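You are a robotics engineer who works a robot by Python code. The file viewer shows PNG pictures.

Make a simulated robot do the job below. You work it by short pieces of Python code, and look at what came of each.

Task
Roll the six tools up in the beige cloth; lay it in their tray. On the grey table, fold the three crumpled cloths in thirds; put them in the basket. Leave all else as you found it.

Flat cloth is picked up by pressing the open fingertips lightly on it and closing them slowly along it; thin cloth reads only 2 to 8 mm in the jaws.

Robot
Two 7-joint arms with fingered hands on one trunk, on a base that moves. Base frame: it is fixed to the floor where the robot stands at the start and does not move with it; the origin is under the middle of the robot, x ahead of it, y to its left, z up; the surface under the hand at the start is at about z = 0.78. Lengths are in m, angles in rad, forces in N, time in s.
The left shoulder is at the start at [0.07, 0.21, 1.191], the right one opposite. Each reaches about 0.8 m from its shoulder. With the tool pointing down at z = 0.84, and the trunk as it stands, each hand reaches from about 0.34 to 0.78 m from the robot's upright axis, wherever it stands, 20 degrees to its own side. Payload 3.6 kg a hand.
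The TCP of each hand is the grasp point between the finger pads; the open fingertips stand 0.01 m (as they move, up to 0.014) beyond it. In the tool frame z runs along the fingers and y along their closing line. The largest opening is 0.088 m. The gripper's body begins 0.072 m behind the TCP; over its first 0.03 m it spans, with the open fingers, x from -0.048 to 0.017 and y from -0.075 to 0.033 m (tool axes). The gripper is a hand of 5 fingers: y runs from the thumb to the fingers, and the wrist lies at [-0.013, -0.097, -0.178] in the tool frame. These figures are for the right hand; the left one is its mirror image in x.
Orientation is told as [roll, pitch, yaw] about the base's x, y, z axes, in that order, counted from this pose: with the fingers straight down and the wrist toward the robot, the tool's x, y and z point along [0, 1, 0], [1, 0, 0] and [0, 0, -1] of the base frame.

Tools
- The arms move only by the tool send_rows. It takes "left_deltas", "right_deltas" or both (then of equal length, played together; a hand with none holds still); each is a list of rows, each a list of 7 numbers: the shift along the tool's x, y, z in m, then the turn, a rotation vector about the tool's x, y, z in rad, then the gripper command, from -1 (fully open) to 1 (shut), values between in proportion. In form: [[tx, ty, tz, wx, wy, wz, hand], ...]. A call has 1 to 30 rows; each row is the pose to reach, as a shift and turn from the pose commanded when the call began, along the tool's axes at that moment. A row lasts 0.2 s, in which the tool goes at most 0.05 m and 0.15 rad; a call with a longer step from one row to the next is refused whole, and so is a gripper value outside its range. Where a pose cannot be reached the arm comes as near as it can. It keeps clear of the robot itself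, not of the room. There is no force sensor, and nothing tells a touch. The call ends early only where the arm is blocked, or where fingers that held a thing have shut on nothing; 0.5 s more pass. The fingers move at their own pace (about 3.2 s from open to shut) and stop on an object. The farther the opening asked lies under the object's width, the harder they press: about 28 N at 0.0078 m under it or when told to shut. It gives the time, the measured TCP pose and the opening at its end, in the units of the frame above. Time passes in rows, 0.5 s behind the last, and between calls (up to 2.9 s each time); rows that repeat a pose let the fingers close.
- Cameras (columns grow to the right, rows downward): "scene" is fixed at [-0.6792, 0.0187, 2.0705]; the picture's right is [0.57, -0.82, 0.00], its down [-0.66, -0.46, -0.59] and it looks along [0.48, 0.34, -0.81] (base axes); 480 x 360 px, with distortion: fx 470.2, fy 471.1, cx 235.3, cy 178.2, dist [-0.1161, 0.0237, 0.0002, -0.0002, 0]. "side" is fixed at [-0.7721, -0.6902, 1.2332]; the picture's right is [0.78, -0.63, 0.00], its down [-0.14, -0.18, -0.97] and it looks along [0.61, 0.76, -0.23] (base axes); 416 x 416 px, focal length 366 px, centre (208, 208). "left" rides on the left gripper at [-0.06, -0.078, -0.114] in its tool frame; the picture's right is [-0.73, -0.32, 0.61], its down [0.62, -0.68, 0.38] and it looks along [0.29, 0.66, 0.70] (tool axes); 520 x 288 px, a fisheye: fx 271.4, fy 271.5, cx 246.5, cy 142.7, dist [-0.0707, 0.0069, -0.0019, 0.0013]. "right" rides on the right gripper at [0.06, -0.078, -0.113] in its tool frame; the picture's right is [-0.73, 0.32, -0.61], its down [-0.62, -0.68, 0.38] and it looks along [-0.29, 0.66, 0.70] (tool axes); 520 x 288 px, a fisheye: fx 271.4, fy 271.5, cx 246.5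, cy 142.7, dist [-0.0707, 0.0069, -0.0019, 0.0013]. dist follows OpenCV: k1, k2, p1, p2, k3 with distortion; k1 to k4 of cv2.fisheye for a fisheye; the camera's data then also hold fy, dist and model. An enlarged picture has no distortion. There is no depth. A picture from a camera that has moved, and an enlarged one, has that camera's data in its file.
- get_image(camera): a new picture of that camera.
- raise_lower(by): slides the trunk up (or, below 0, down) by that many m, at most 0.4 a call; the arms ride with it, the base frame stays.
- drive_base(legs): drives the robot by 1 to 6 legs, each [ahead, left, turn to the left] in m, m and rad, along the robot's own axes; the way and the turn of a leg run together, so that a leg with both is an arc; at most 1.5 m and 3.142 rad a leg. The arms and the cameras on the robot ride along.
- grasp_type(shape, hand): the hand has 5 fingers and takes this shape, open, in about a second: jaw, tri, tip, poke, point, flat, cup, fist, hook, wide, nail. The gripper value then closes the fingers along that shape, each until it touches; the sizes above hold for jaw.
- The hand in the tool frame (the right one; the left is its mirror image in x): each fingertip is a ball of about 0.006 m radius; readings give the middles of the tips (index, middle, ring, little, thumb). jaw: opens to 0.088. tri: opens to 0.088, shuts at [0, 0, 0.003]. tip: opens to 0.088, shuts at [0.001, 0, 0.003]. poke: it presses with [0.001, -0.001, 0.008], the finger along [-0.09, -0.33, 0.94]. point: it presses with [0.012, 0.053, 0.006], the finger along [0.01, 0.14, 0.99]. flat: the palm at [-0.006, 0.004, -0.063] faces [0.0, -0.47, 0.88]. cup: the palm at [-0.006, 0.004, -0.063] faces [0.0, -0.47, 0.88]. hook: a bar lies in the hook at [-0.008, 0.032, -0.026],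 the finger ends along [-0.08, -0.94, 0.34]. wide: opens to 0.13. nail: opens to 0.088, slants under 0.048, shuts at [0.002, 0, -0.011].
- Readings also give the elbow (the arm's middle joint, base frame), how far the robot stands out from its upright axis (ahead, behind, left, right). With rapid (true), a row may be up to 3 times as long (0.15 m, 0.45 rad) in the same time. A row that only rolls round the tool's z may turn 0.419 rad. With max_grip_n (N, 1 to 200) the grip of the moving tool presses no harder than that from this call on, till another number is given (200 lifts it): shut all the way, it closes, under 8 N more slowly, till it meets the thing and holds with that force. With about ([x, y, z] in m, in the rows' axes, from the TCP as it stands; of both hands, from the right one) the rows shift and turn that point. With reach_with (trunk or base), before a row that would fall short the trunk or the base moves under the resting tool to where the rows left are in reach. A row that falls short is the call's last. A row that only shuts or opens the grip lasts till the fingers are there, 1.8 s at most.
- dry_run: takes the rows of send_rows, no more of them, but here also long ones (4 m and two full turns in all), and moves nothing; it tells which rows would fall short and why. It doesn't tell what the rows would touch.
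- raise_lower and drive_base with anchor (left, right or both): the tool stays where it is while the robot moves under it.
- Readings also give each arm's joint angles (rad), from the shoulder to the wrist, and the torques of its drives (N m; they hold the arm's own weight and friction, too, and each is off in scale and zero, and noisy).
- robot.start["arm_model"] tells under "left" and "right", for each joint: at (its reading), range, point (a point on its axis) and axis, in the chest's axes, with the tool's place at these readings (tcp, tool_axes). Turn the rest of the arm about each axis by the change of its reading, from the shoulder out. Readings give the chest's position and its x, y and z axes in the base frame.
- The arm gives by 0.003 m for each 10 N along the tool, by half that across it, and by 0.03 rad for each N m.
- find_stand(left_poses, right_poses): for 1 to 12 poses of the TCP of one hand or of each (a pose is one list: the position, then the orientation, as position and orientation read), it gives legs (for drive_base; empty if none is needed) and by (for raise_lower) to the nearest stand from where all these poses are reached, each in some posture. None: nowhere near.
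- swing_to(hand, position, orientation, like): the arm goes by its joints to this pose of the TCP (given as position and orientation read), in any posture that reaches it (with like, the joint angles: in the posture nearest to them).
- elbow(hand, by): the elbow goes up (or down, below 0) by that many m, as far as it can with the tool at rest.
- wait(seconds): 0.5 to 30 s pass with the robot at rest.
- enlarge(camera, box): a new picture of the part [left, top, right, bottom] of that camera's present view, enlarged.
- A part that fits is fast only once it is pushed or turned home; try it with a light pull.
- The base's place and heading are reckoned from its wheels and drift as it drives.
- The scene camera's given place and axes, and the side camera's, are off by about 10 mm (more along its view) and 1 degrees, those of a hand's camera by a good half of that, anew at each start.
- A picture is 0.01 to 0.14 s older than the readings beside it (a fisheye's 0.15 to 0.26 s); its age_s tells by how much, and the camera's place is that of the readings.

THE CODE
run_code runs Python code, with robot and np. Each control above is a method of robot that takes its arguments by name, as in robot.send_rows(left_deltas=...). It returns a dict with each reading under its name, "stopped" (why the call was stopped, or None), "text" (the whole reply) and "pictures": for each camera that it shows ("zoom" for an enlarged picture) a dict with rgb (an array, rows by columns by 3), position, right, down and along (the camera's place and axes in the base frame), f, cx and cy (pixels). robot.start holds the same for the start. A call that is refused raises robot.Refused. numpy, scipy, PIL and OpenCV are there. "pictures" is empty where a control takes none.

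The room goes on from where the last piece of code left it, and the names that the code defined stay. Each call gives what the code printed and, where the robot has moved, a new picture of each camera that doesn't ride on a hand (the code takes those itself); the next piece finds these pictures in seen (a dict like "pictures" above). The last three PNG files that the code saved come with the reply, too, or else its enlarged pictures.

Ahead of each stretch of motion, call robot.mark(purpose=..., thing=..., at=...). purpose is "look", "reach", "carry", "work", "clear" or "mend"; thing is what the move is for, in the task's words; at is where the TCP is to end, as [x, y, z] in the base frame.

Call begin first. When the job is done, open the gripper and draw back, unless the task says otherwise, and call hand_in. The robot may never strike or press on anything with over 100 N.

Request:
begin()

```text
The code runs in /workdir/runs/start0.
time: 0.0
left_position: [0.2158, 0.6444, 0.9853]
left_orientation: [-0.002, 0.0, 0.0]
left_width: 0.0877
left_shape: jaw
left_fingertips: [[-0.0048, 0.0496, 0.002], [0.0086, 0.0502, 0.0032], [0.0226, 0.0502, 0.0002], [0.036, 0.0479, -0.0157], [0.0001, -0.0496, 0.0008]]
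left_joint angles: [0.232, 2.288, -1.449, 1.653, 0.532, 0.675, 1.225]
left_joint torques: [0.6, 13.52, 1.34, -2.09, 0.26, 0.22, -0.09]
left_elbow: [0.032, 0.461, 1.366]
right_position: [0.5365, 0.0786, 1.0191]
right_orientation: [0.0, 0.003, 0.0]
right_width: 0.0877
right_shape: jaw
right_fingertips: [[0.0047, 0.0491, 0.0019], [-0.0084, 0.0504, 0.0023], [-0.0233, 0.0497, -0.0003], [-0.0365, 0.0477, -0.0168], [0.0, -0.0506, 0.0009]]
right_joint angles: [1.92, 0.073, -1.95, 1.599, -1.901, 1.197, -1.494]
right_joint torques: [11.04, 0.75, 3.35, -0.52, -0.51, -0.09, -0.04]
right_elbow: [0.363, -0.206, 1.286]
trunk travel left (down, up): [-0.726, 0.214]
robot x, y, heading: [-0.0007, 0.0013, -0.003]
stands out: [0.6, 0.27, 0.71, 0.27]
chest position: [0.0022, 0.0025, 1.1906]
chest axes: [[1.0, 0.0, -0.0018], [0.0, 1.0, -0.0021], [0.0018, 0.0021, 1.0]]
at 0 s; pictures: scene, side
```

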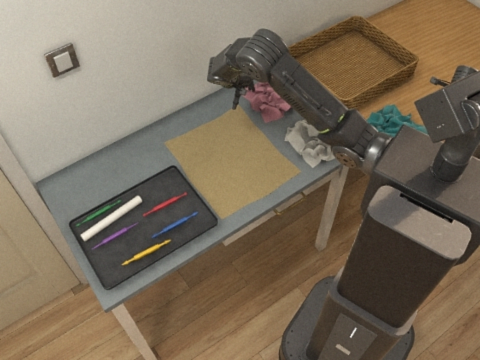

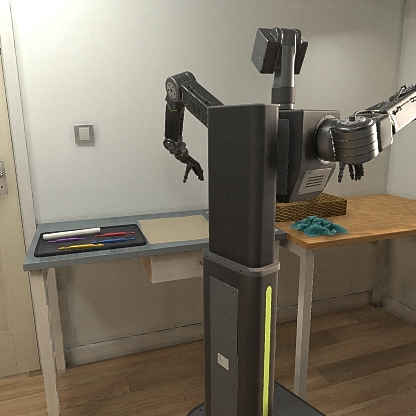

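```python
import numpy as np, cv2, json
from PIL import Image
print(robot.start.keys())
print({k:(v if k!='rgb' else v.shape) for k,v in robot.start['pictures']['scene'].items()})
print(json.dumps(robot.start['arm_model'],default=lambda o: np.array(o).tolist())[:3000])
def save(p,name,sc=1):
    im=Image.fromarray(np.asarray(p['rgb']).astype(np.uint8))
    if sc!=1: im=im.resize((int(im.width*sc),int(im.height*sc)),Image.LANCZOS)
    im.save(name)
l=robot.get_image(camera='left'); r=robot.get_image(camera='right')
print(l.keys(), l['text'])
save(l['pictures']['left'],'l.png',2); save(r['pictures']['right'],'r.png',2)
save(robot.start['pictures']['scene'],'s.png',2.5)
```

```text
dict_keys(['stopped', 'text', 'time', 'left_position', 'left_orientation', 'left_width', 'left_shape', 'left_fingertips', 'left_joint angles', 'left_joint torques', 'left_elbow', 'right_position', 'right_orientation', 'right_width', 'right_shape', 'right_fingertips', 'right_joint angles', 'right_joint torques', 'right_elbow', 'trunk travel left (down, up)', 'robot x, y, heading', 'stands out', 'chest position', 'chest axes', 'pictures', 'arm_model'])
{'position': array([-0.6792,  0.0187,  2.0705]), 'right': array([ 0.5731, -0.8195,  0.    ]), 'down': array([-0.6607, -0.462 , -0.5916]), 'along': array([ 0.4848,  0.3391, -0.8062]), 'f': 470.2, 'cx': 235.3, 'cy': 178.2, 'fy': 471.1, 'dist': array([-0.1161,  0.0237,  0.0002, -0.0002,  0.    ]), 'model': 'radial', 'age_s': 0.019, 'rgb': (360, 480, 3)}
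{"left": {"at": [0.23143, 2.28743, -1.44793, 1.65335, 0.53215, 0.67562, 1.22435], "range": [[-1.15192, 2.96706], [-0.40143, 2.56563], [-2.56563, 2.56563], [0.03491, 2.51327], [-2.86234, 2.86234], [-1.41372, 1.41372], [-3.00197, 3.00197]], "point": [[0.0678, 0.1398, 0.0006], [0.0678, 0.2078, 0.0007], [0.0538, 0.277, 0.0597], [0.0297, 0.4577, 0.1769], [0.0543, 0.536, 0.1241], [0.1145, 0.6526, -0.0242], [0.1478, 0.6527, -0.068]], "axis": [[0.0, -1.0, -0.0021], [0.9729, -0.0005, 0.2311], [0.1518, -0.7526, -0.6407], [-0.9442, 0.0812, -0.3191], [-0.3037, -0.5892, 0.7487], [-0.7491, -0.3379, -0.5698], [-0.6052, -0.0008, 0.7961]], "slides": [false, false, false, false, false, false, false], "tcp": [0.2121, 0.6403, -0.2016], "tool_axes": [[0.0008, 1.0, 0.0017], [1.0, -0.0008, 0.0042], [0.0042, 0.0017, -1.0]]}, "right": {"at": [1.91934, 0.07261, -1.94883, 1.59925, -1.90084, 1.19642, -1.49487], "range": [[-1.15192, 2.96706], [-0.40143, 2.56563], [-2.56563, 2.56563], [0.03491, 2.51327], [-2.86234, 2.86234], [-1.41372, 1.41372], [-3.00197, 3.00197]], "point": [[0.0678, -0.1449, 0.0], [0.0678, -0.2128, -0.0002], [0.154, -0.2196, 0.0313], [0.3607, -0.2083, 0.0954], [0.4034, -0.1231, 0.0743], [0.4357, 0.061, 0.0087], [0.4688, 0.0611, -0.0352]], "axis": [[0.0, -1.0, -0.0021], [0.3433, 0.002, -0.9392], [0.9368, -0.0733, 0.3422], [-0.2939, 0.3662, 0.8829], [0.1634, 0.9293, -0.3311], [-0.7958, -0.0742, -0.601], [0.6025, 0.0032, -0.7981]], "slides": [false, false, false, false, false, false, false], "tcp": [0.5327, 0.0743, -0.169], "tool_axes": [[-0.0006, 1.0, 0.0036], [1.0, 0.0006, 0.0009], [0.0009, 0.0036, -1.0]]}}
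dict_keys(['stopped', 'text', 'taken', 'pictures']) taken
at 0 s; pictures: l.png, r.png, s.png
```

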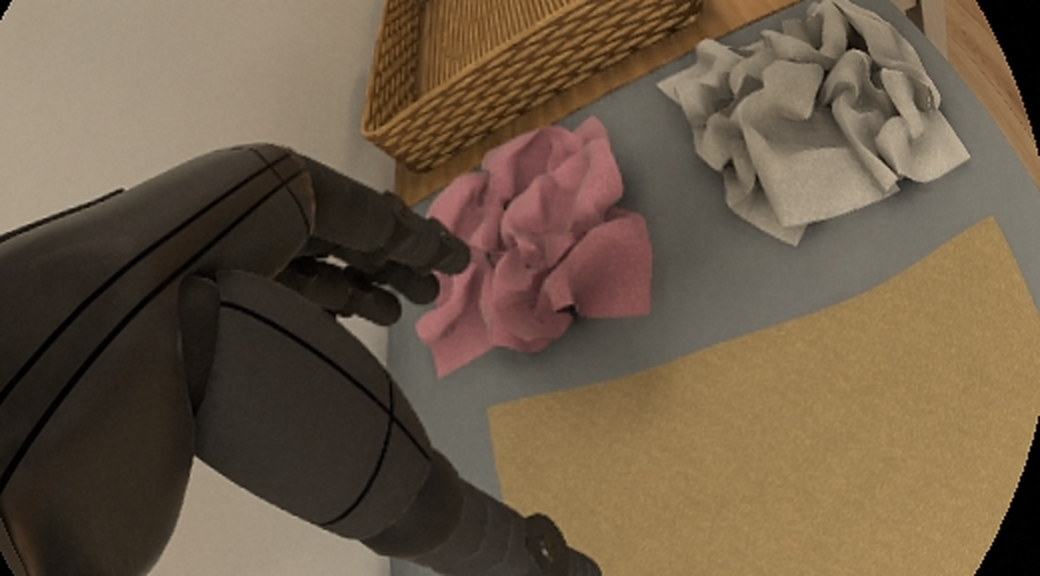

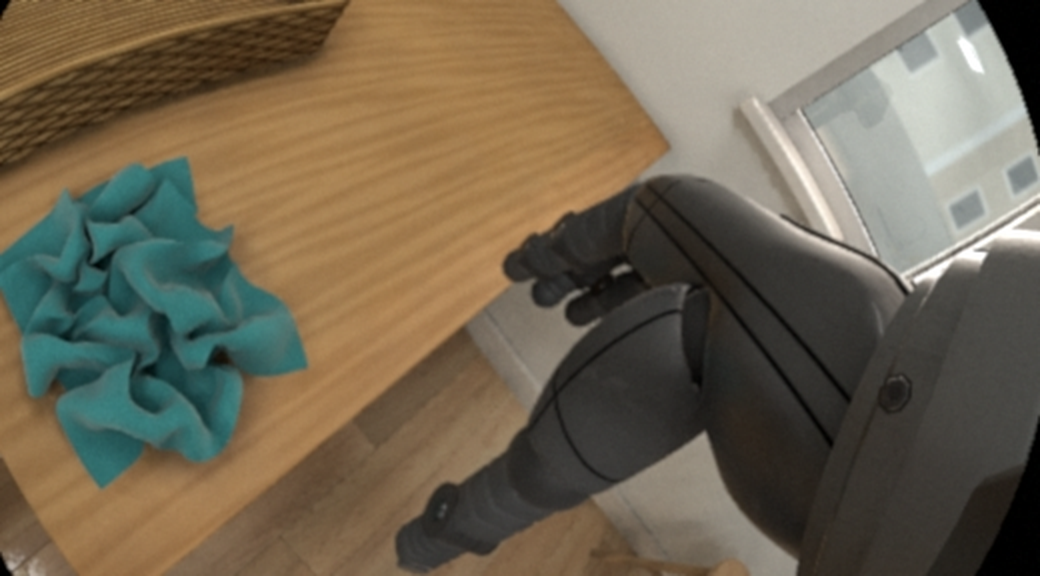

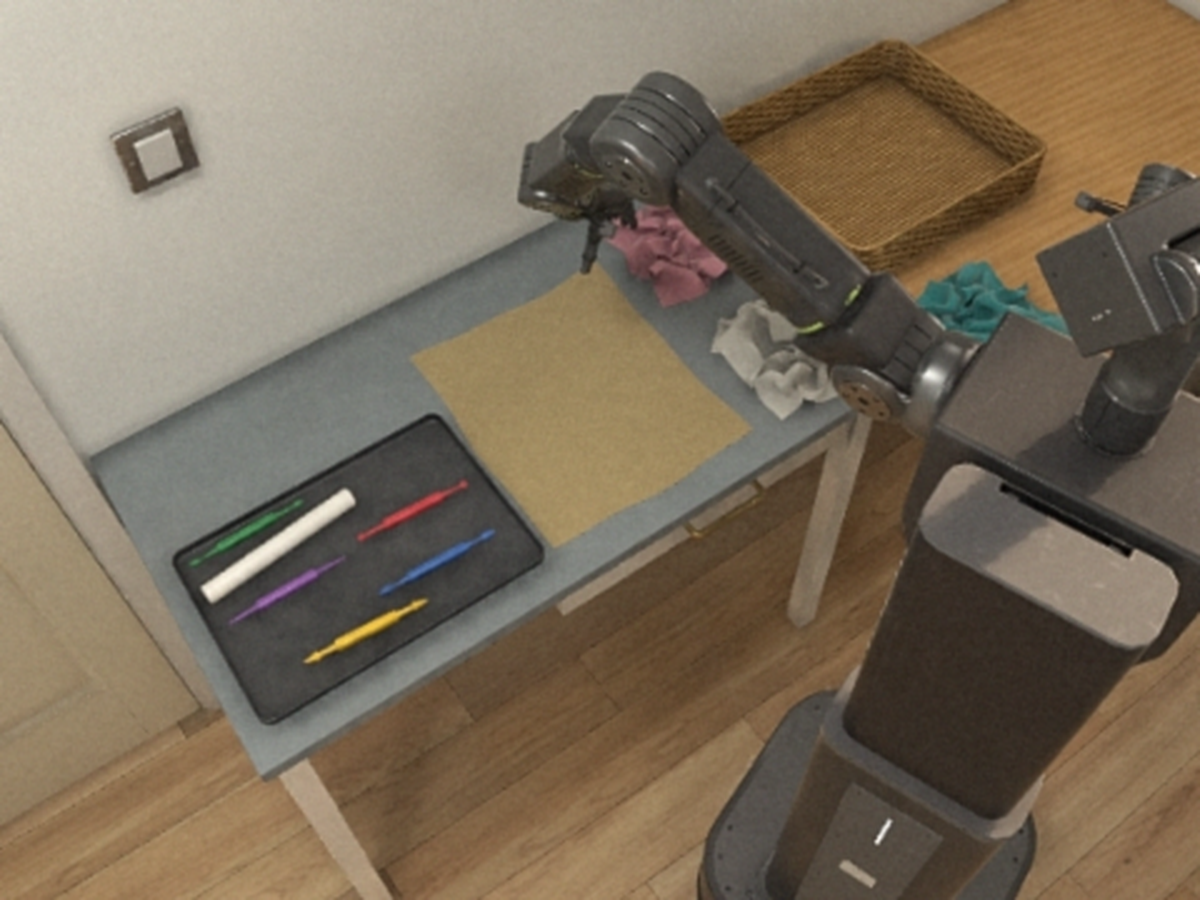

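```python
z1=robot.enlarge(camera='scene',box=[60,150,230,300])['pictures']['zoom']
z2=robot.enlarge(camera='scene',box=[150,60,350,230])['pictures']['zoom']
z3=robot.enlarge(camera='side',box=[10,180,220,300])['pictures']['zoom']
print({k:(v if k!='rgb' else v.shape) for k,v in z1.items()})
print({k:(v if k!='rgb' else v.shape) for k,v in l['pictures']['left'].items()})
save(z1,'z1.png');save(z2,'z2.png');save(z3,'z3.png')
```

```text
{'position': array([-0.6792,  0.0187,  2.0705]), 'right': array([ 0.5731, -0.8195,  0.    ]), 'down': array([-0.6607, -0.462 , -0.5916]), 'along': array([ 0.4848,  0.3391, -0.8062]), 'f': 1100.6, 'cx': 456.2, 'cy': 66.9, 'age_s': 0.019, 'rgb': (358, 480, 3)}
{'position': array([0.1381, 0.5851, 1.0991]), 'right': array([-0.3229, -0.7277, -0.6052]), 'down': array([-0.6816,  0.6224, -0.3848]), 'along': array([ 0.6566,  0.2882, -0.6969]), 'f': 271.4, 'cx': 246.5, 'cy': 142.7, 'fy': 271.5, 'dist': array([-0.0707,  0.0069, -0.0019,  0.0013]), 'model': 'fisheye', 'age_s': 0.219, 'rgb': (288, 520, 3)}
at 0 s; pictures: z1.png, z2.png, z3.png
```

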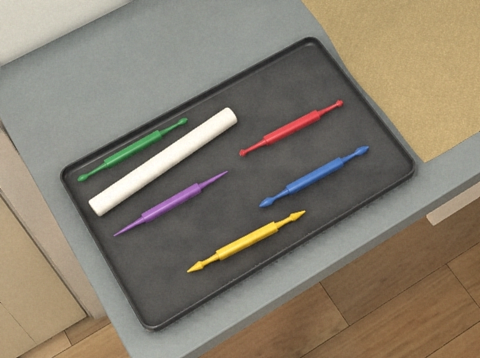

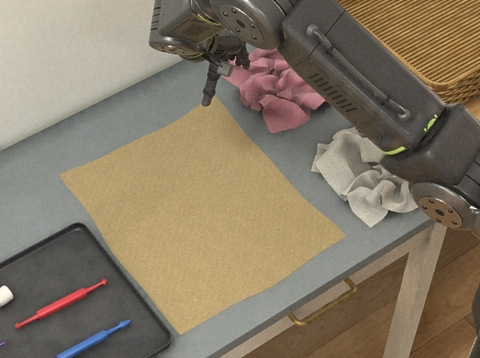

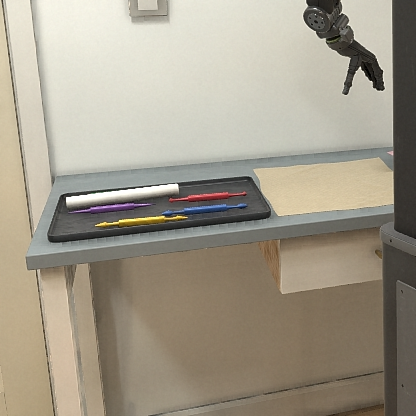

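```python
from scipy.spatial.transform import Rotation as Rot
def Kmat(p): return np.array([[p['f'],0,p['cx']],[0,p.get('fy',p['f']),p['cy']],[0,0,1.]])
def Rcam(p): return np.array([p['right'],p['down'],p['along']],float) # rows
def ray(p,uv):
    uv=np.atleast_2d(np.array(uv,float))
    K=Kmat(p); m=p.get('model')
    if m=='fisheye': n=cv2.fisheye.undistortPoints(uv.reshape(-1,1,2),K,np.array(p['dist'],float)).reshape(-1,2)
    elif m=='radial': n=cv2.undistortPoints(uv.reshape(-1,1,2),K,np.array(p['dist'],float)).reshape(-1,2)
    else: n=(uv-[K[0,2],K[1,2]])/[K[0,0],K[1,1]]
    d=np.c_[n,np.ones(len(n))]@Rcam(p)
    return d/np.linalg.norm(d,axis=1,keepdims=True)
def onz(p,uv,z):
    d=ray(p,uv); o=np.array(p['position'],float)
    t=(z-o[2])/d[:,2]
    return np.squeeze(o+d*t[:,None])
def proj(p,P):
    P=np.atleast_2d(np.array(P,float)); c=(P-p['position'])@Rcam(p).T
    K=Kmat(p); m=p.get('model')
    if m=='fisheye':
        r=np.hypot(c[:,0],c[:,1]); th=np.arctan2(r,c[:,2]); k=p['dist']
        td=th*(1+k[0]*th**2+k[1]*th**4+k[2]*th**6+k[3]*th**8)
        n=c[:,:2]*(td/np.maximum(r,1e-9))[:,None]
        n[th>1.35]=1e3
    else:
        n=c[:,:2]/c[:,2:3]
        if m=='radial':
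            k=p['dist']; r2=(n**2).sum(1); x,y=n[:,0].copy(),n[:,1].copy()
            f=1+k[0]*r2+k[1]*r2**2+k[4]*r2**3
            n=np.c_[x*f+2*k[2]*x*y+k[3]*(r2+2*x*x), y*f+k[2]*(r2+2*y*y)+2*k[3]*x*y]
            n[r2>1.5]=1e3
        n[c[:,2]<=0]=1e3
    return np.squeeze(n*[K[0,0],K[1,1]]+[K[0,2],K[1,2]])
def tri(ps,uvs):
    A=np.zeros((3,3));b=np.zeros(3);L=[]
    for p,uv in zip(ps,uvs):
        d=ray(p,uv)[0];o=np.array(p['position']);M=np.eye(3)-np.outer(d,d);A+=M;b+=M@o;L.append((M,o))
    X=np.linalg.solve(A,b)
    return X,[round(float(np.linalg.norm(M@(X-o))),4) for M,o in L]
def topmap(p,x0,x1,y0,y1,z,res=0.001,grid=0.05,name=None,pts=None):
    xs=np.arange(x0,x1,res); ys=np.arange(y1,y0,-res)
    X,Y=np.meshgrid(xs,ys)
    uv=proj(p,np.c_[X.ravel(),Y.ravel(),np.full(X.size,z)]).astype(np.float32)
    im=cv2.remap(np.ascontiguousarray(p['rgb']).astype(np.uint8),uv[:,0].reshape(X.shape),uv[:,1].reshape(X.shape),cv2.INTER_CUBIC)
    if grid:
        ov=im.copy()
        for gx in np.arange(np.ceil(x0/grid)*grid,x1,grid):
            u=int(round((gx-x0)/res)); cv2.line(ov,(u,0),(u,im.shape[0]),(255,255,255),1)
        for gy in np.arange(np.ceil(y0/grid)*grid,y1,grid):
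            v=int(round((y1-gy)/res)); cv2.line(ov,(0,v),(im.shape[1],v),(255,255,255),1)
        im=cv2.addWeighted(ov,0.25,im,0.75,0)
        for gx in np.arange(np.ceil(x0/grid)*grid,x1,grid):
            u=int(round((gx-x0)/res)); cv2.putText(im,'%.2f'%gx,(u-14,12),cv2.FONT_HERSHEY_SIMPLEX,0.38,(255,255,0),1,cv2.LINE_AA)
        for gy in np.arange(np.ceil(y0/grid)*grid,y1,grid):
            v=int(round((y1-gy)/res)); cv2.putText(im,'%.2f'%gy,(0,v+4),cv2.FONT_HERSHEY_SIMPLEX,0.38,(255,255,0),1,cv2.LINE_AA)
    if pts is not None:
        for q in pts: cv2.circle(im,(int(round((q[0]-x0)/res)),int(round((y1-q[1])/res))),3,(255,0,0),1)
    if name: Image.fromarray(im).save(name)
    return im
S0=robot.start['pictures']['scene']; D0=robot.start['pictures']['side']
topmap(S0,-0.75,1.05,0.1,1.05,0.78,res=0.0015,grid=0.1,name='m.png')
topmap(l['pictures']['left'],-0.1,0.7,0.3,1.0,0.78,res=0.001,name='ml.png')
# triangulate
print(tri([z1,z3],[(188,271),(95,226)]),tri([z1,z3],[(305,212),(187,217)]))
print(tri([z2,z3],[(178,334),(279,216)]),tri([z2,z3],[(59,177),(253,169)]))
print(tri([S0,z3],[(105,310),(26,256)]))
print(tri([z2,l['pictures']['left']],[(346,236),(497,108)]))
```

```text
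(array([-0.37673851,  0.66290668,  0.77288244]), [0.013, 0.013]) (array([-0.2252112 ,  0.59334797,  0.77686406]), [0.0127, 0.0127])
(array([-0.06690097,  0.51691315,  0.7653359 ]), [0.0121, 0.0121]) (array([0.07170286, 0.87557598, 0.76382389]), [0.0136, 0.0136])
(array([-0.51037633,  0.60887893,  0.76306385]), [0.0123, 0.0123])
(array([0.21222603, 0.3900857 , 0.80501113]), [0.0177, 0.0177])
at 0 s; pictures: m.png, ml.png
```

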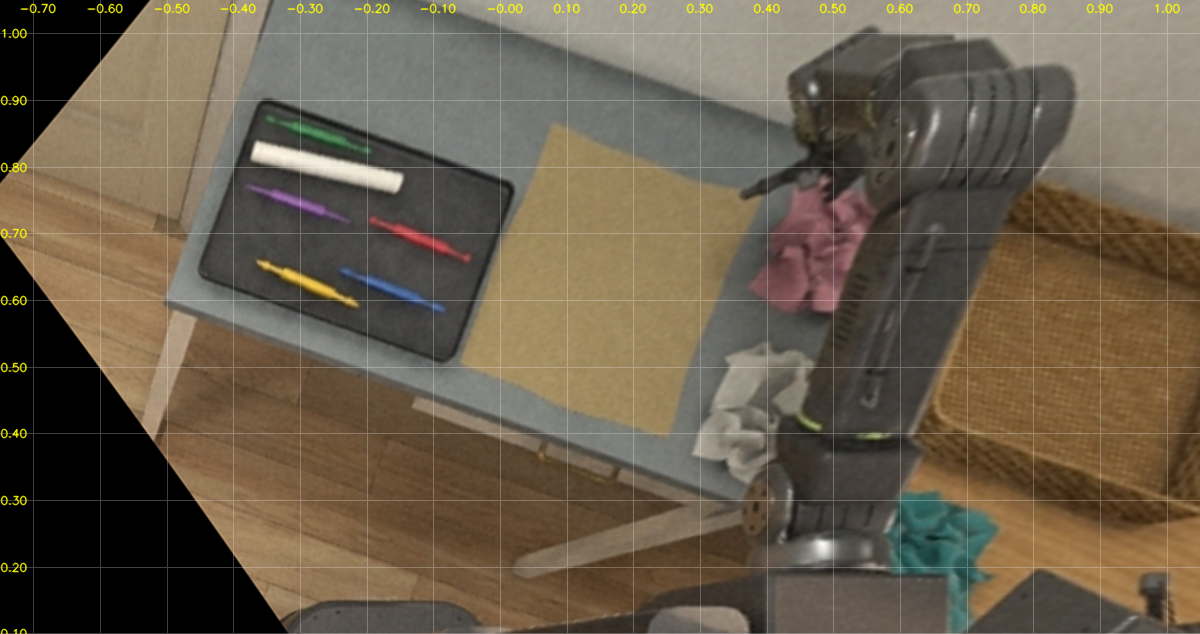

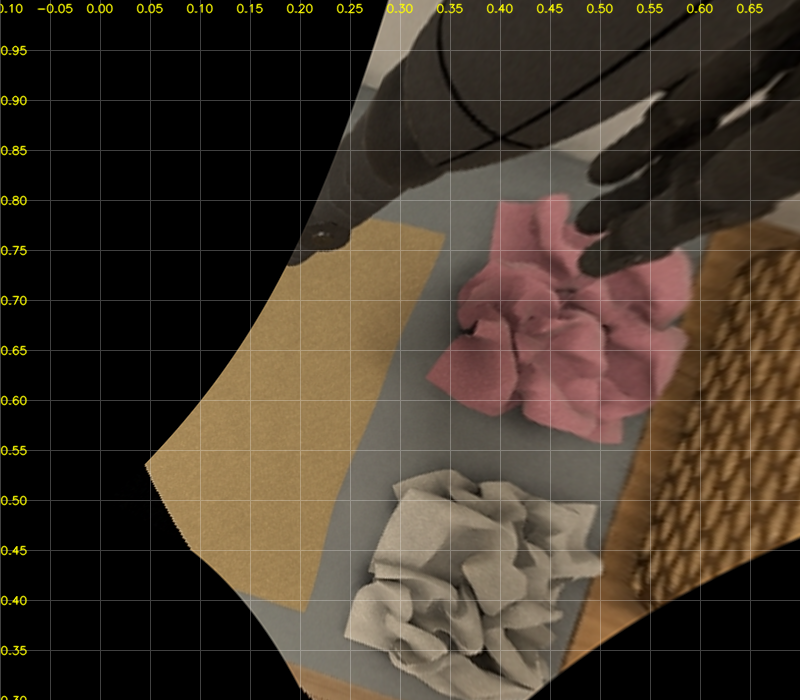

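```python
import time
R0=np.array([[0,1,0],[1,0,0],[0,0,-1.]]).T
def o2R(o): return Rot.from_euler('xyz',o).as_matrix()@R0
def R2o(R): return Rot.from_matrix(R@R0.T).as_euler('xyz')
def tips(st,h): return np.array(st[h+'_position'])+np.array(st[h+'_fingertips'])@o2R(st[h+'_orientation']).T
def zoom(cam,box): return robot.enlarge(camera=cam,box=[int(b) for b in box])['pictures']['zoom']
def draw(p,P=None,sc=2,col=(255,0,0),grid=0):
    im=cv2.resize(np.ascontiguousarray(p['rgb']).astype(np.uint8),None,fx=sc,fy=sc,interpolation=cv2.INTER_CUBIC)
    if P is not None:
        for i,uv in enumerate(np.atleast_2d(proj(p,P))):
            c=(int(round((uv[0]+0.5)*sc-0.5)),int(round((uv[1]+0.5)*sc-0.5)))
            if abs(c[0])<1e4 and abs(c[1])<1e4:
                cv2.circle(im,c,4,col,1,cv2.LINE_AA); cv2.putText(im,str(i),(c[0]+5,c[1]-5),cv2.FONT_HERSHEY_SIMPLEX,0.4,col,1,cv2.LINE_AA)
    return im
def out(im,name): Image.fromarray(im).save(name)
st=robot.start
TL=tips(st,'left');TR=tips(st,'right')
za=zoom('scene',[200,65,280,125]); zb=zoom('scene',[400,55,480,115])
zc=zoom('side',[160,130,230,200]); zd=zoom('side',[315,130,385,200])
out(np.hstack([draw(za,TL,1.5),draw(zb,TR,1.5)]),'a.png'); out(np.hstack([draw(zc,TL,1.5),draw(zd,TR,1.5)]),'b.png')
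L0=l['pictures']['left'];Rr0=r['pictures']['right']
out(np.vstack([draw(L0,TL),draw(Rr0,TR)]),'c.png')
print(za['rgb'].shape,zc['rgb'].shape,proj(za,TL),proj(zb,TR),proj(zc,TL),proj(zd,TR),proj(L0,TL),proj(Rr0,TR))
```

```text
(358, 480, 3) (416, 416, 3) [[270.42538576 191.11443664]
 [251.17361668 182.43327678]
 [230.6054207  168.47157938]
 [208.56141018 140.11459442]
 [159.47724752 291.84777831]] [[248.99257405 285.81035975]
 [271.77437723 294.29611019]
 [298.54765716 302.3700796 ]
 [331.47007897 292.93085044]
 [194.53997527 392.06848842]] [[241.14520023 279.78098587]
 [231.24586785 279.31420348]
 [220.36236408 273.55641233]
 [207.59727033 252.01130939]
 [133.3967231  289.69430049]] [[202.39150494 280.13340557]
 [221.4100779  282.78538695]
 [242.03242067 281.57806304]
 [261.57153131 259.23655494]
 [125.83714082 293.35447896]] [[230.42384324 130.21847256]
 [217.47626449 142.858474  ]
 [200.81298363 153.71443282]
 [172.11184963 159.64377498]
 [282.44842645 273.22612493]] [[261.80398201 130.21584275]
 [275.56579472 141.52912361]
 [292.53799159 154.2246846 ]
 [321.94221202 159.44805895]
 [207.87474489 274.61348161]]
at 0 s; pictures: a.png, b.png, c.png
```

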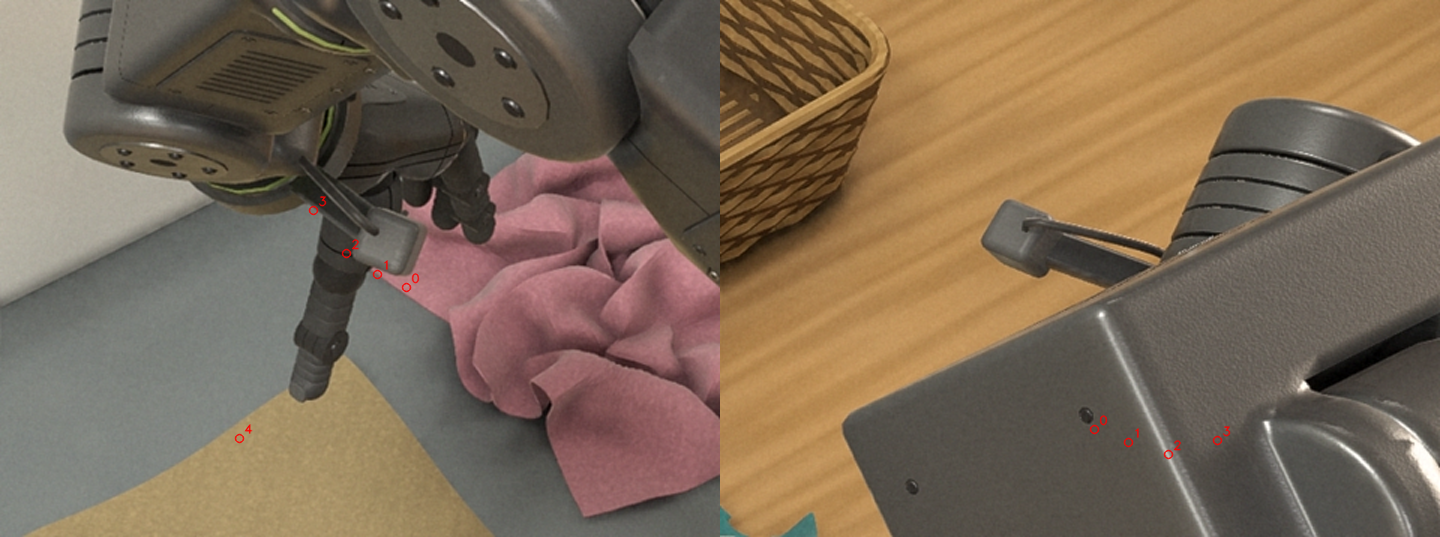

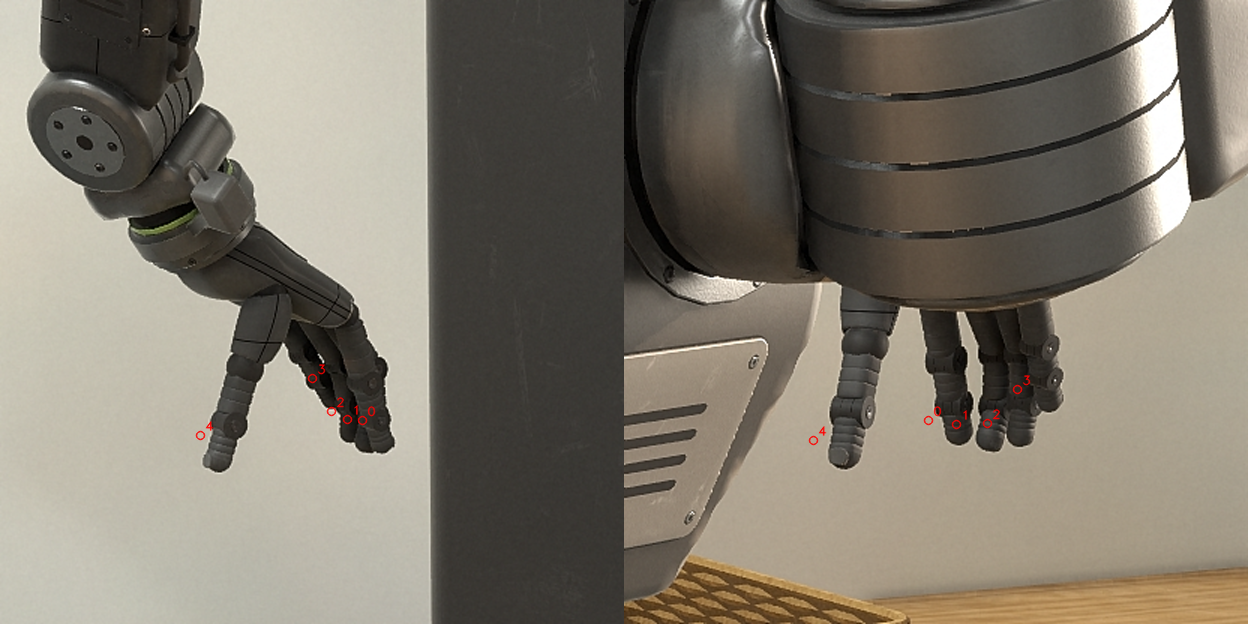

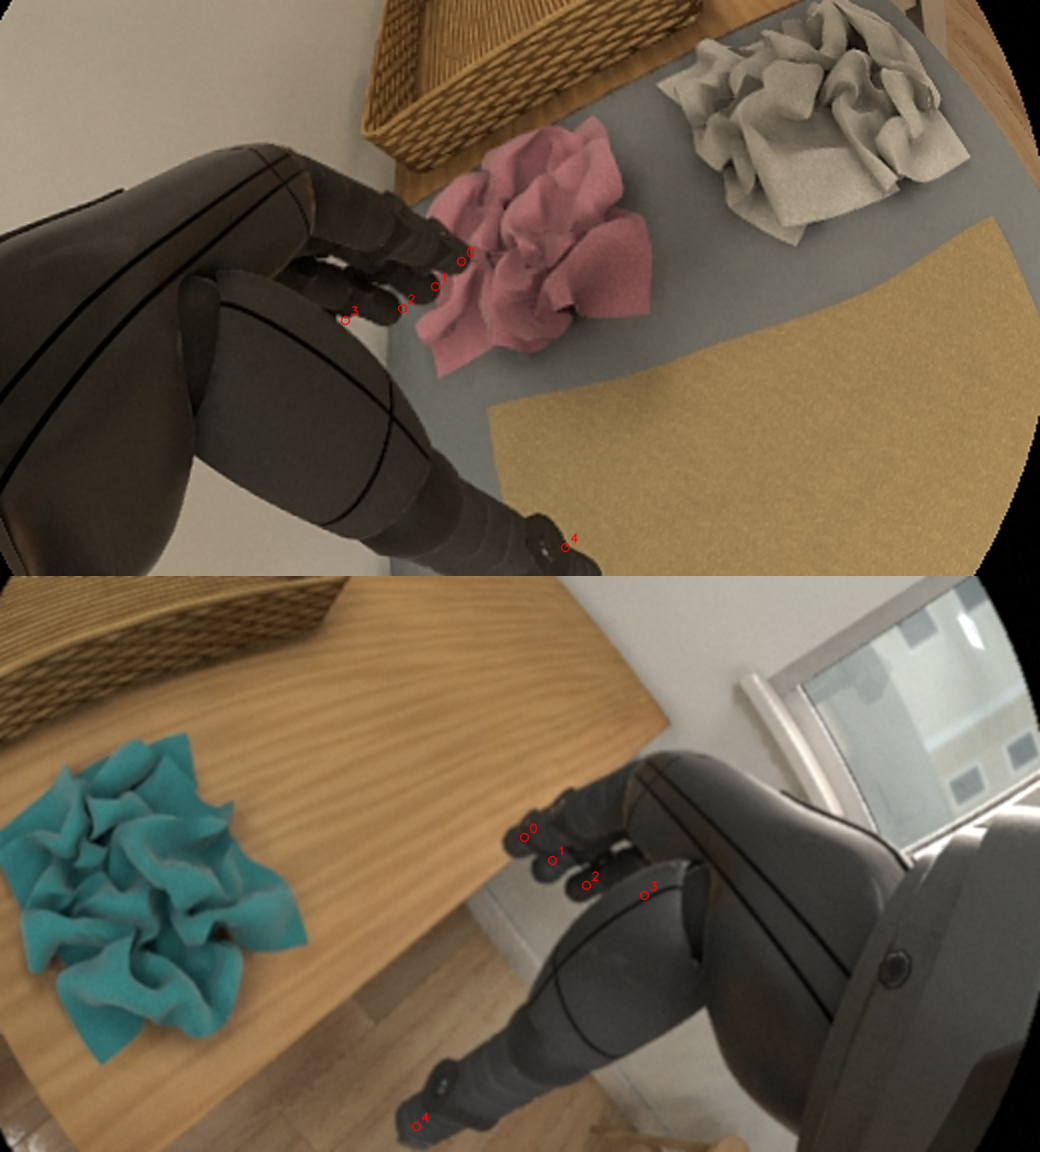

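```python
ze=zoom('scene',[270,100,350,180]); zf=zoom('scene',[355,85,435,145]); zg=zoom('scene',[270,5,430,125])
zh=zoom('side',[270,185,360,260]); zi=zoom('side',[130,190,220,270])
out(np.hstack([draw(ze,None,1.5)[:537],draw(zf,None,1.5)[:537]]),'a.png'); out(draw(zg,None,2),'b.png')
print(ze['rgb'].shape,zf['rgb'].shape,zg['rgb'].shape,zh['rgb'].shape,zi['rgb'].shape)
h=min(zh['rgb'].shape[0],zi['rgb'].shape[0])
out(np.hstack([draw(zh,None,1.5)[:int(h*1.5)],draw(zi,None,1.5)[:int(h*1.5)]]),'c.png')
```

```text
(358, 480, 3) (358, 480, 3) (358, 480, 3) (416, 416, 3) (416, 416, 3)
at 0 s; pictures: a.png, b.png, c.png
```

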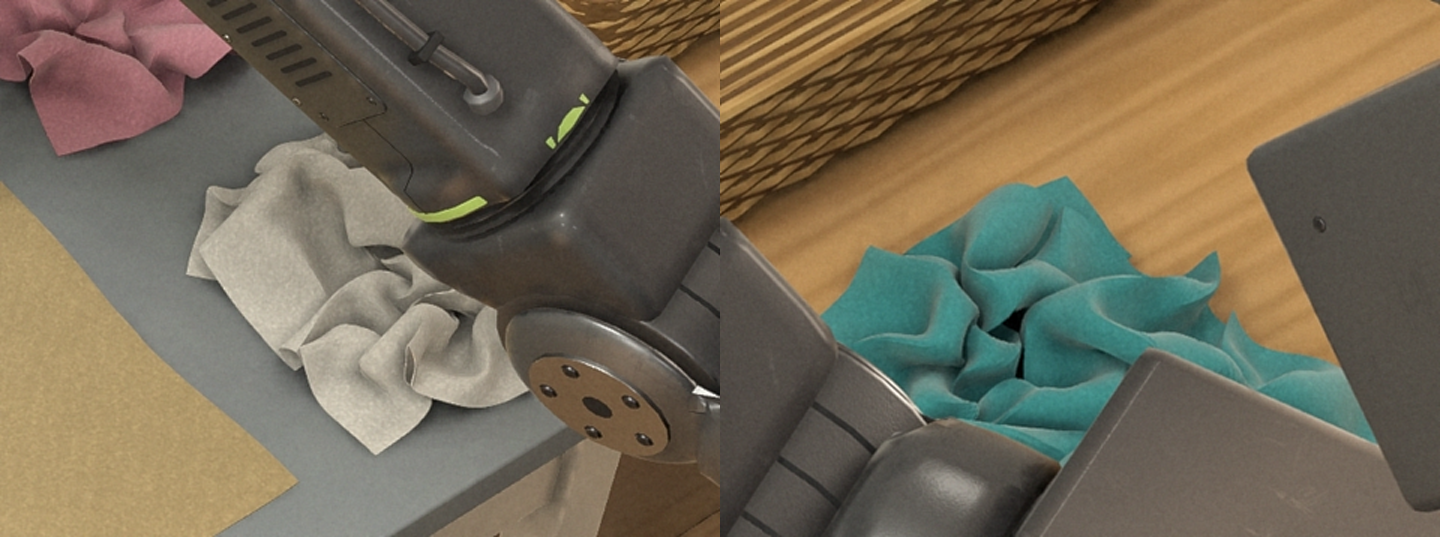

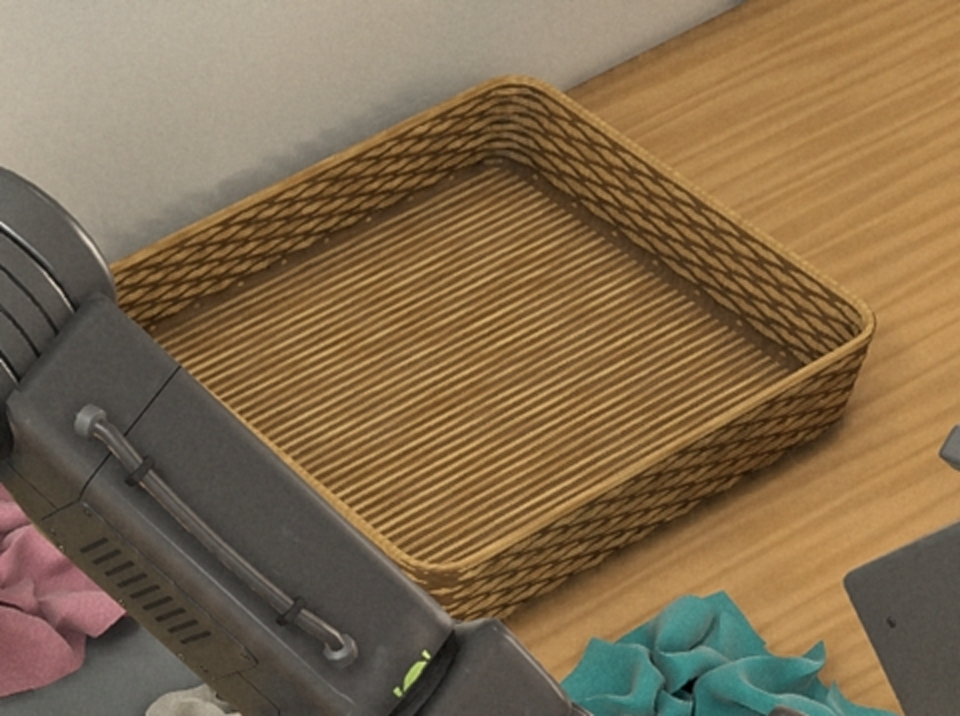

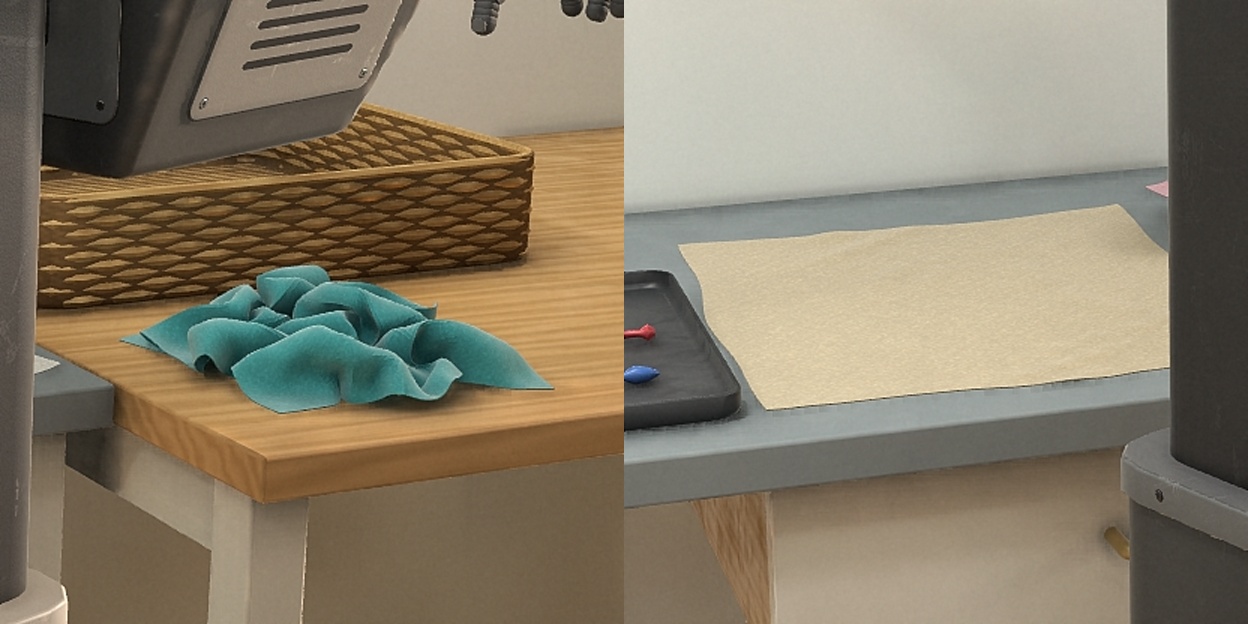

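```python
from scipy.optimize import least_squares
CAL={k:np.zeros(6) for k in ['scene','side','left','right']}   # offsets in each camera's own axes
def fix(p,cam,c=None):
    c=CAL[cam] if c is None else c
    q=dict(p); Rc=Rcam(p)
    q['position']=np.array(p['position'])+c[:3]@Rc
    Rn=Rot.from_rotvec(c[3:]).as_matrix().T@Rc
    q['right'],q['down'],q['along']=Rn
    return q
def px(u,v,sc,off=0,offv=0): return ((u-off+0.5)/sc-0.5,(v-offv+0.5)/sc-0.5)
OBS=[] # (cam,pic,uv,point or name,sigma)
def ob(cam,p,uv,P,s=1.5): OBS.append((cam,p,np.array(uv,float),P,s))
ob('scene',za,px(305,386,1.5),TL[4]);ob('scene',za,px(478,227,1.5),TL[0])
ob('side',zc,px(218,458,1.5),TL[4]);ob('side',zc,px(380,439,1.5),TL[0])
for i,uv in zip([4,0,1,2,3],[(845,454),(958,432),(991,437),(1020,432),(1048,398)]): ob('side',zd,px(*uv,1.5,624),TR[i])
for i,uv in zip([0,1,2],[(452,256),(421,287),(385,307)]): ob('left',L0,px(*uv,2),TL[i],1.5)
for i,uv in zip([0,1,2,4],[(519,266),(548,292),(581,310),(417,549)]): ob('right',Rr0,px(*uv,2),TR[i],1.5)
ob('scene',ze,px(58,155,1.5),'pink1');ob('left',L0,px(650,315,2),'pink1',0.7)
ob('scene',ze,px(298,484,1.5),'bNR');ob('left',L0,px(994,216,2),'bNR',0.7)
ob('scene',ze,px(375,455,1.5),'g1');ob('left',L0,px(970,157,2),'g1',0.7)
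ob('scene',ze,px(186,275,1.5),'g2');ob('left',L0,px(798,246,2),'g2',0.7)
ob('scene',za,px(338,349,1.5),'bFR',4);ob('left',L0,px(488,408,2),'bFR',0.7);ob('side',zi,px(1117,204,1.5,624),'bFR')
ob('left',L0,px(439,378,2),'pink2',0.7);ob('side',zi,px(1146,187,1.5,624),'pink2')
ob('scene',z2,(59,177),'bFL',1);ob('side',zi,px(678,245,1.5,624),'bFL')
ob('scene',z2,(178,334),'bNL',1);ob('side',zi,px(767,409,1.5,624),'bNL')
ob('scene',zf,px(1067,177,1.5,720),'t1');ob('right',Rr0,px(187,157,2),'t1',0.7)
ob('scene',zf,px(1217,251,1.5,720),'t2');ob('right',Rr0,px(233,226,2),'t2',0.7);ob('side',zh,px(437,304,1.5),'t2')
ob('right',Rr0,px(306,368,2),'t3',0.7);ob('side',zh,px(554,388,1.5),'t3')
ob('right',Rr0,px(103,487,2),'t4',0.7);ob('side',zh,px(279,413,1.5),'t4')
ob('scene',z1,(188,271),'y1',1);ob('side',z3,(95,226),'y1',1)
ob('scene',z1,(305,212),'y2',1);ob('side',z3,(187,217),'y2',1)
PLANE=['bNR','bFR','bFL','bNL']
def BA(verbose=True):
    names=sorted({o[3] for o in OBS if isinstance(o[3],str)})
    X0=[]
    for n in names:
        oo=[o for o in OBS if isinstance(o[3],str) and o[3]==n]
        X0.append(tri([fix(o[1],o[0]) for o in oo],[o[2] for o in oo])[0])
    cams=list(CAL)
    def f(x,show=False):
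        c={k:x[6*i:6*i+6] for i,k in enumerate(cams)}; Pn=dict(zip(names,x[25:].reshape(-1,3))); res=[]
        for cam,p,uv,P,s in OBS:
            e=(proj(fix(p,cam,c[cam]),Pn[P] if isinstance(P,str) else P)-uv); res+=list(e/s)
            if show and np.abs(e/s).max()>2: print(cam,P,e.round(1))
        for k in cams:
            sg=np.array([.01,.01,.02,.017,.017,.017]) if k in('scene','side') else np.array([.005,.005,.008,.01,.01,.01])
            res+=list(c[k]/sg)
        for n in PLANE: res.append((Pn[n][2]-x[24])/0.001)
        return np.array(res)
    s=least_squares(f,np.r_[np.concatenate([CAL[k] for k in cams]),0.78,np.ravel(X0)],loss='soft_l1',x_scale=0.01)
    for i,k in enumerate(cams): CAL[k]=s.x[6*i:6*i+6]
    LM=dict(zip(names,s.x[25:].reshape(-1,3)))
    if verbose:
        f(s.x,True); cov=np.linalg.inv(s.jac.T@s.jac)
        print('cost',s.cost,'z',s.x[24],'+-',np.sqrt(cov[24,24]))
        for k in cams: print(k,CAL[k].round(4))
        for n in names: print(n,LM[n].round(4))
    return LM
LM=BA()
```

```text
cost 13.737551531903984 z 0.7804267419816773 +- 0.002015703112921816
scene [ 0.0045 -0.0073  0.0137 -0.0165 -0.0205  0.007 ]
side [ 0.0007 -0.0064  0.0115  0.0028 -0.0068  0.0077]
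left [ 0.0026  0.0012  0.0178  0.0036 -0.0022  0.008 ]
right [ 0.0005 -0.0021 -0.0043 -0.0014  0.004   0.0096]
bFL [0.042  0.8679 0.7805]
bFR [0.3473 0.7617 0.7804]
bNL [-0.0909  0.5178  0.7803]
bNR [0.2085 0.4025 0.7805]
g1 [0.2473 0.3799 0.7797]
g2 [0.2936 0.5218 0.7802]
pink1 [0.3272 0.6254 0.7787]
pink2 [0.4011 0.7952 0.7784]
t1 [0.6886 0.2739 0.7765]
t2 [0.6527 0.1981 0.8056]
t3 [0.6145 0.0936 0.7808]
t4 [0.4522 0.1694 0.7804]
y1 [-0.3929  0.6637  0.7893]
y2 [-0.2447  0.5943  0.7919]
at 0 s; pictures: none, as the robot has not moved
```

```python
S0c=fix(S0,'scene');D0c=fix(D0,'side')
# table edge
e1=onz(S0c,px(263,779,2.5),0.78); e2=onz(fix(ze,'scene'),px(565,425,1.5),0.78); e3=onz(S0c,px(90,460,2.5),0.78)
print(e1,e2,e3,np.degrees(np.arctan2(*(e2-e1)[1::-1])),np.degrees(np.arctan2(*(e3-e1)[1::-1])))
print('wood corner',onz(fix(zh,'side'),px(265,455,1.5),0.78),'grey corner',onz(fix(zh,'side'),px(112,386,1.5),0.78))
TH=np.radians(-20.0)
def setT(th):
    global TH,MT
    TH=th; MT=np.array([[np.cos(TH),-np.sin(TH),0],[np.sin(TH),np.cos(TH),0],[0,0,1]])
setT(TH)
def T2B(P): return np.array(P,float)@MT.T
def B2T(P): return np.array(P,float)@MT
def inT(p):
    q=dict(p)
    for k in ['position','right','down','along']: q[k]=B2T(p[k])
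    return q
def C(p,cam): return inT(fix(p,cam))
topmap(C(S0,'scene'),-0.8,1.0,0.1,1.05,0.78,res=0.0015,grid=0.1,name='m.png')
topmap(C(z1,'scene'),-0.75,-0.2,0.38,0.8,0.79,res=0.0005,grid=0.05,name='m2.png')
for n in LM: print(n,B2T(LM[n]).round(3))
print(B2T(e1),B2T(e2),B2T(e3),B2T(onz(fix(zh,'side'),px(265,455,1.5),0.78)),B2T(onz(fix(zh,'side'),px(112,386,1.5),0.78)))
```

```text
[-0.52665383  0.60919147  0.78      ] [0.31799703 0.30976505 0.78      ] [-0.34412158  1.12186093  0.78      ] -19.519277494198967 70.40209583581597
wood corner [0.38224287 0.13013537 0.78      ] grey corner [0.42073275 0.26996988 0.78      ]
bFL [-0.257  0.83   0.781]
bFR [0.066 0.835 0.78 ]
bNL [-0.263  0.455  0.78 ]
bNR [0.058 0.45  0.78 ]
g1 [0.102 0.442 0.78 ]
g2 [0.097 0.591 0.78 ]
pink1 [0.094 0.7   0.779]
pink2 [0.105 0.884 0.778]
t1 [0.553 0.493 0.777]
t2 [0.546 0.409 0.806]
t3 [0.545 0.298 0.781]
t4 [0.367 0.314 0.78 ]
y1 [-0.596  0.489  0.789]
y2 [-0.433  0.475  0.792]
[-0.70324847  0.39232651  0.78      ] [0.19287358 0.39984533 0.78      ] [-0.70706754  0.93650793  0.78      ] [0.31468189 0.25302201 0.78      ] [0.30302432 0.39758778 0.78      ]
at 0 s; pictures: m.png, m2.png
```

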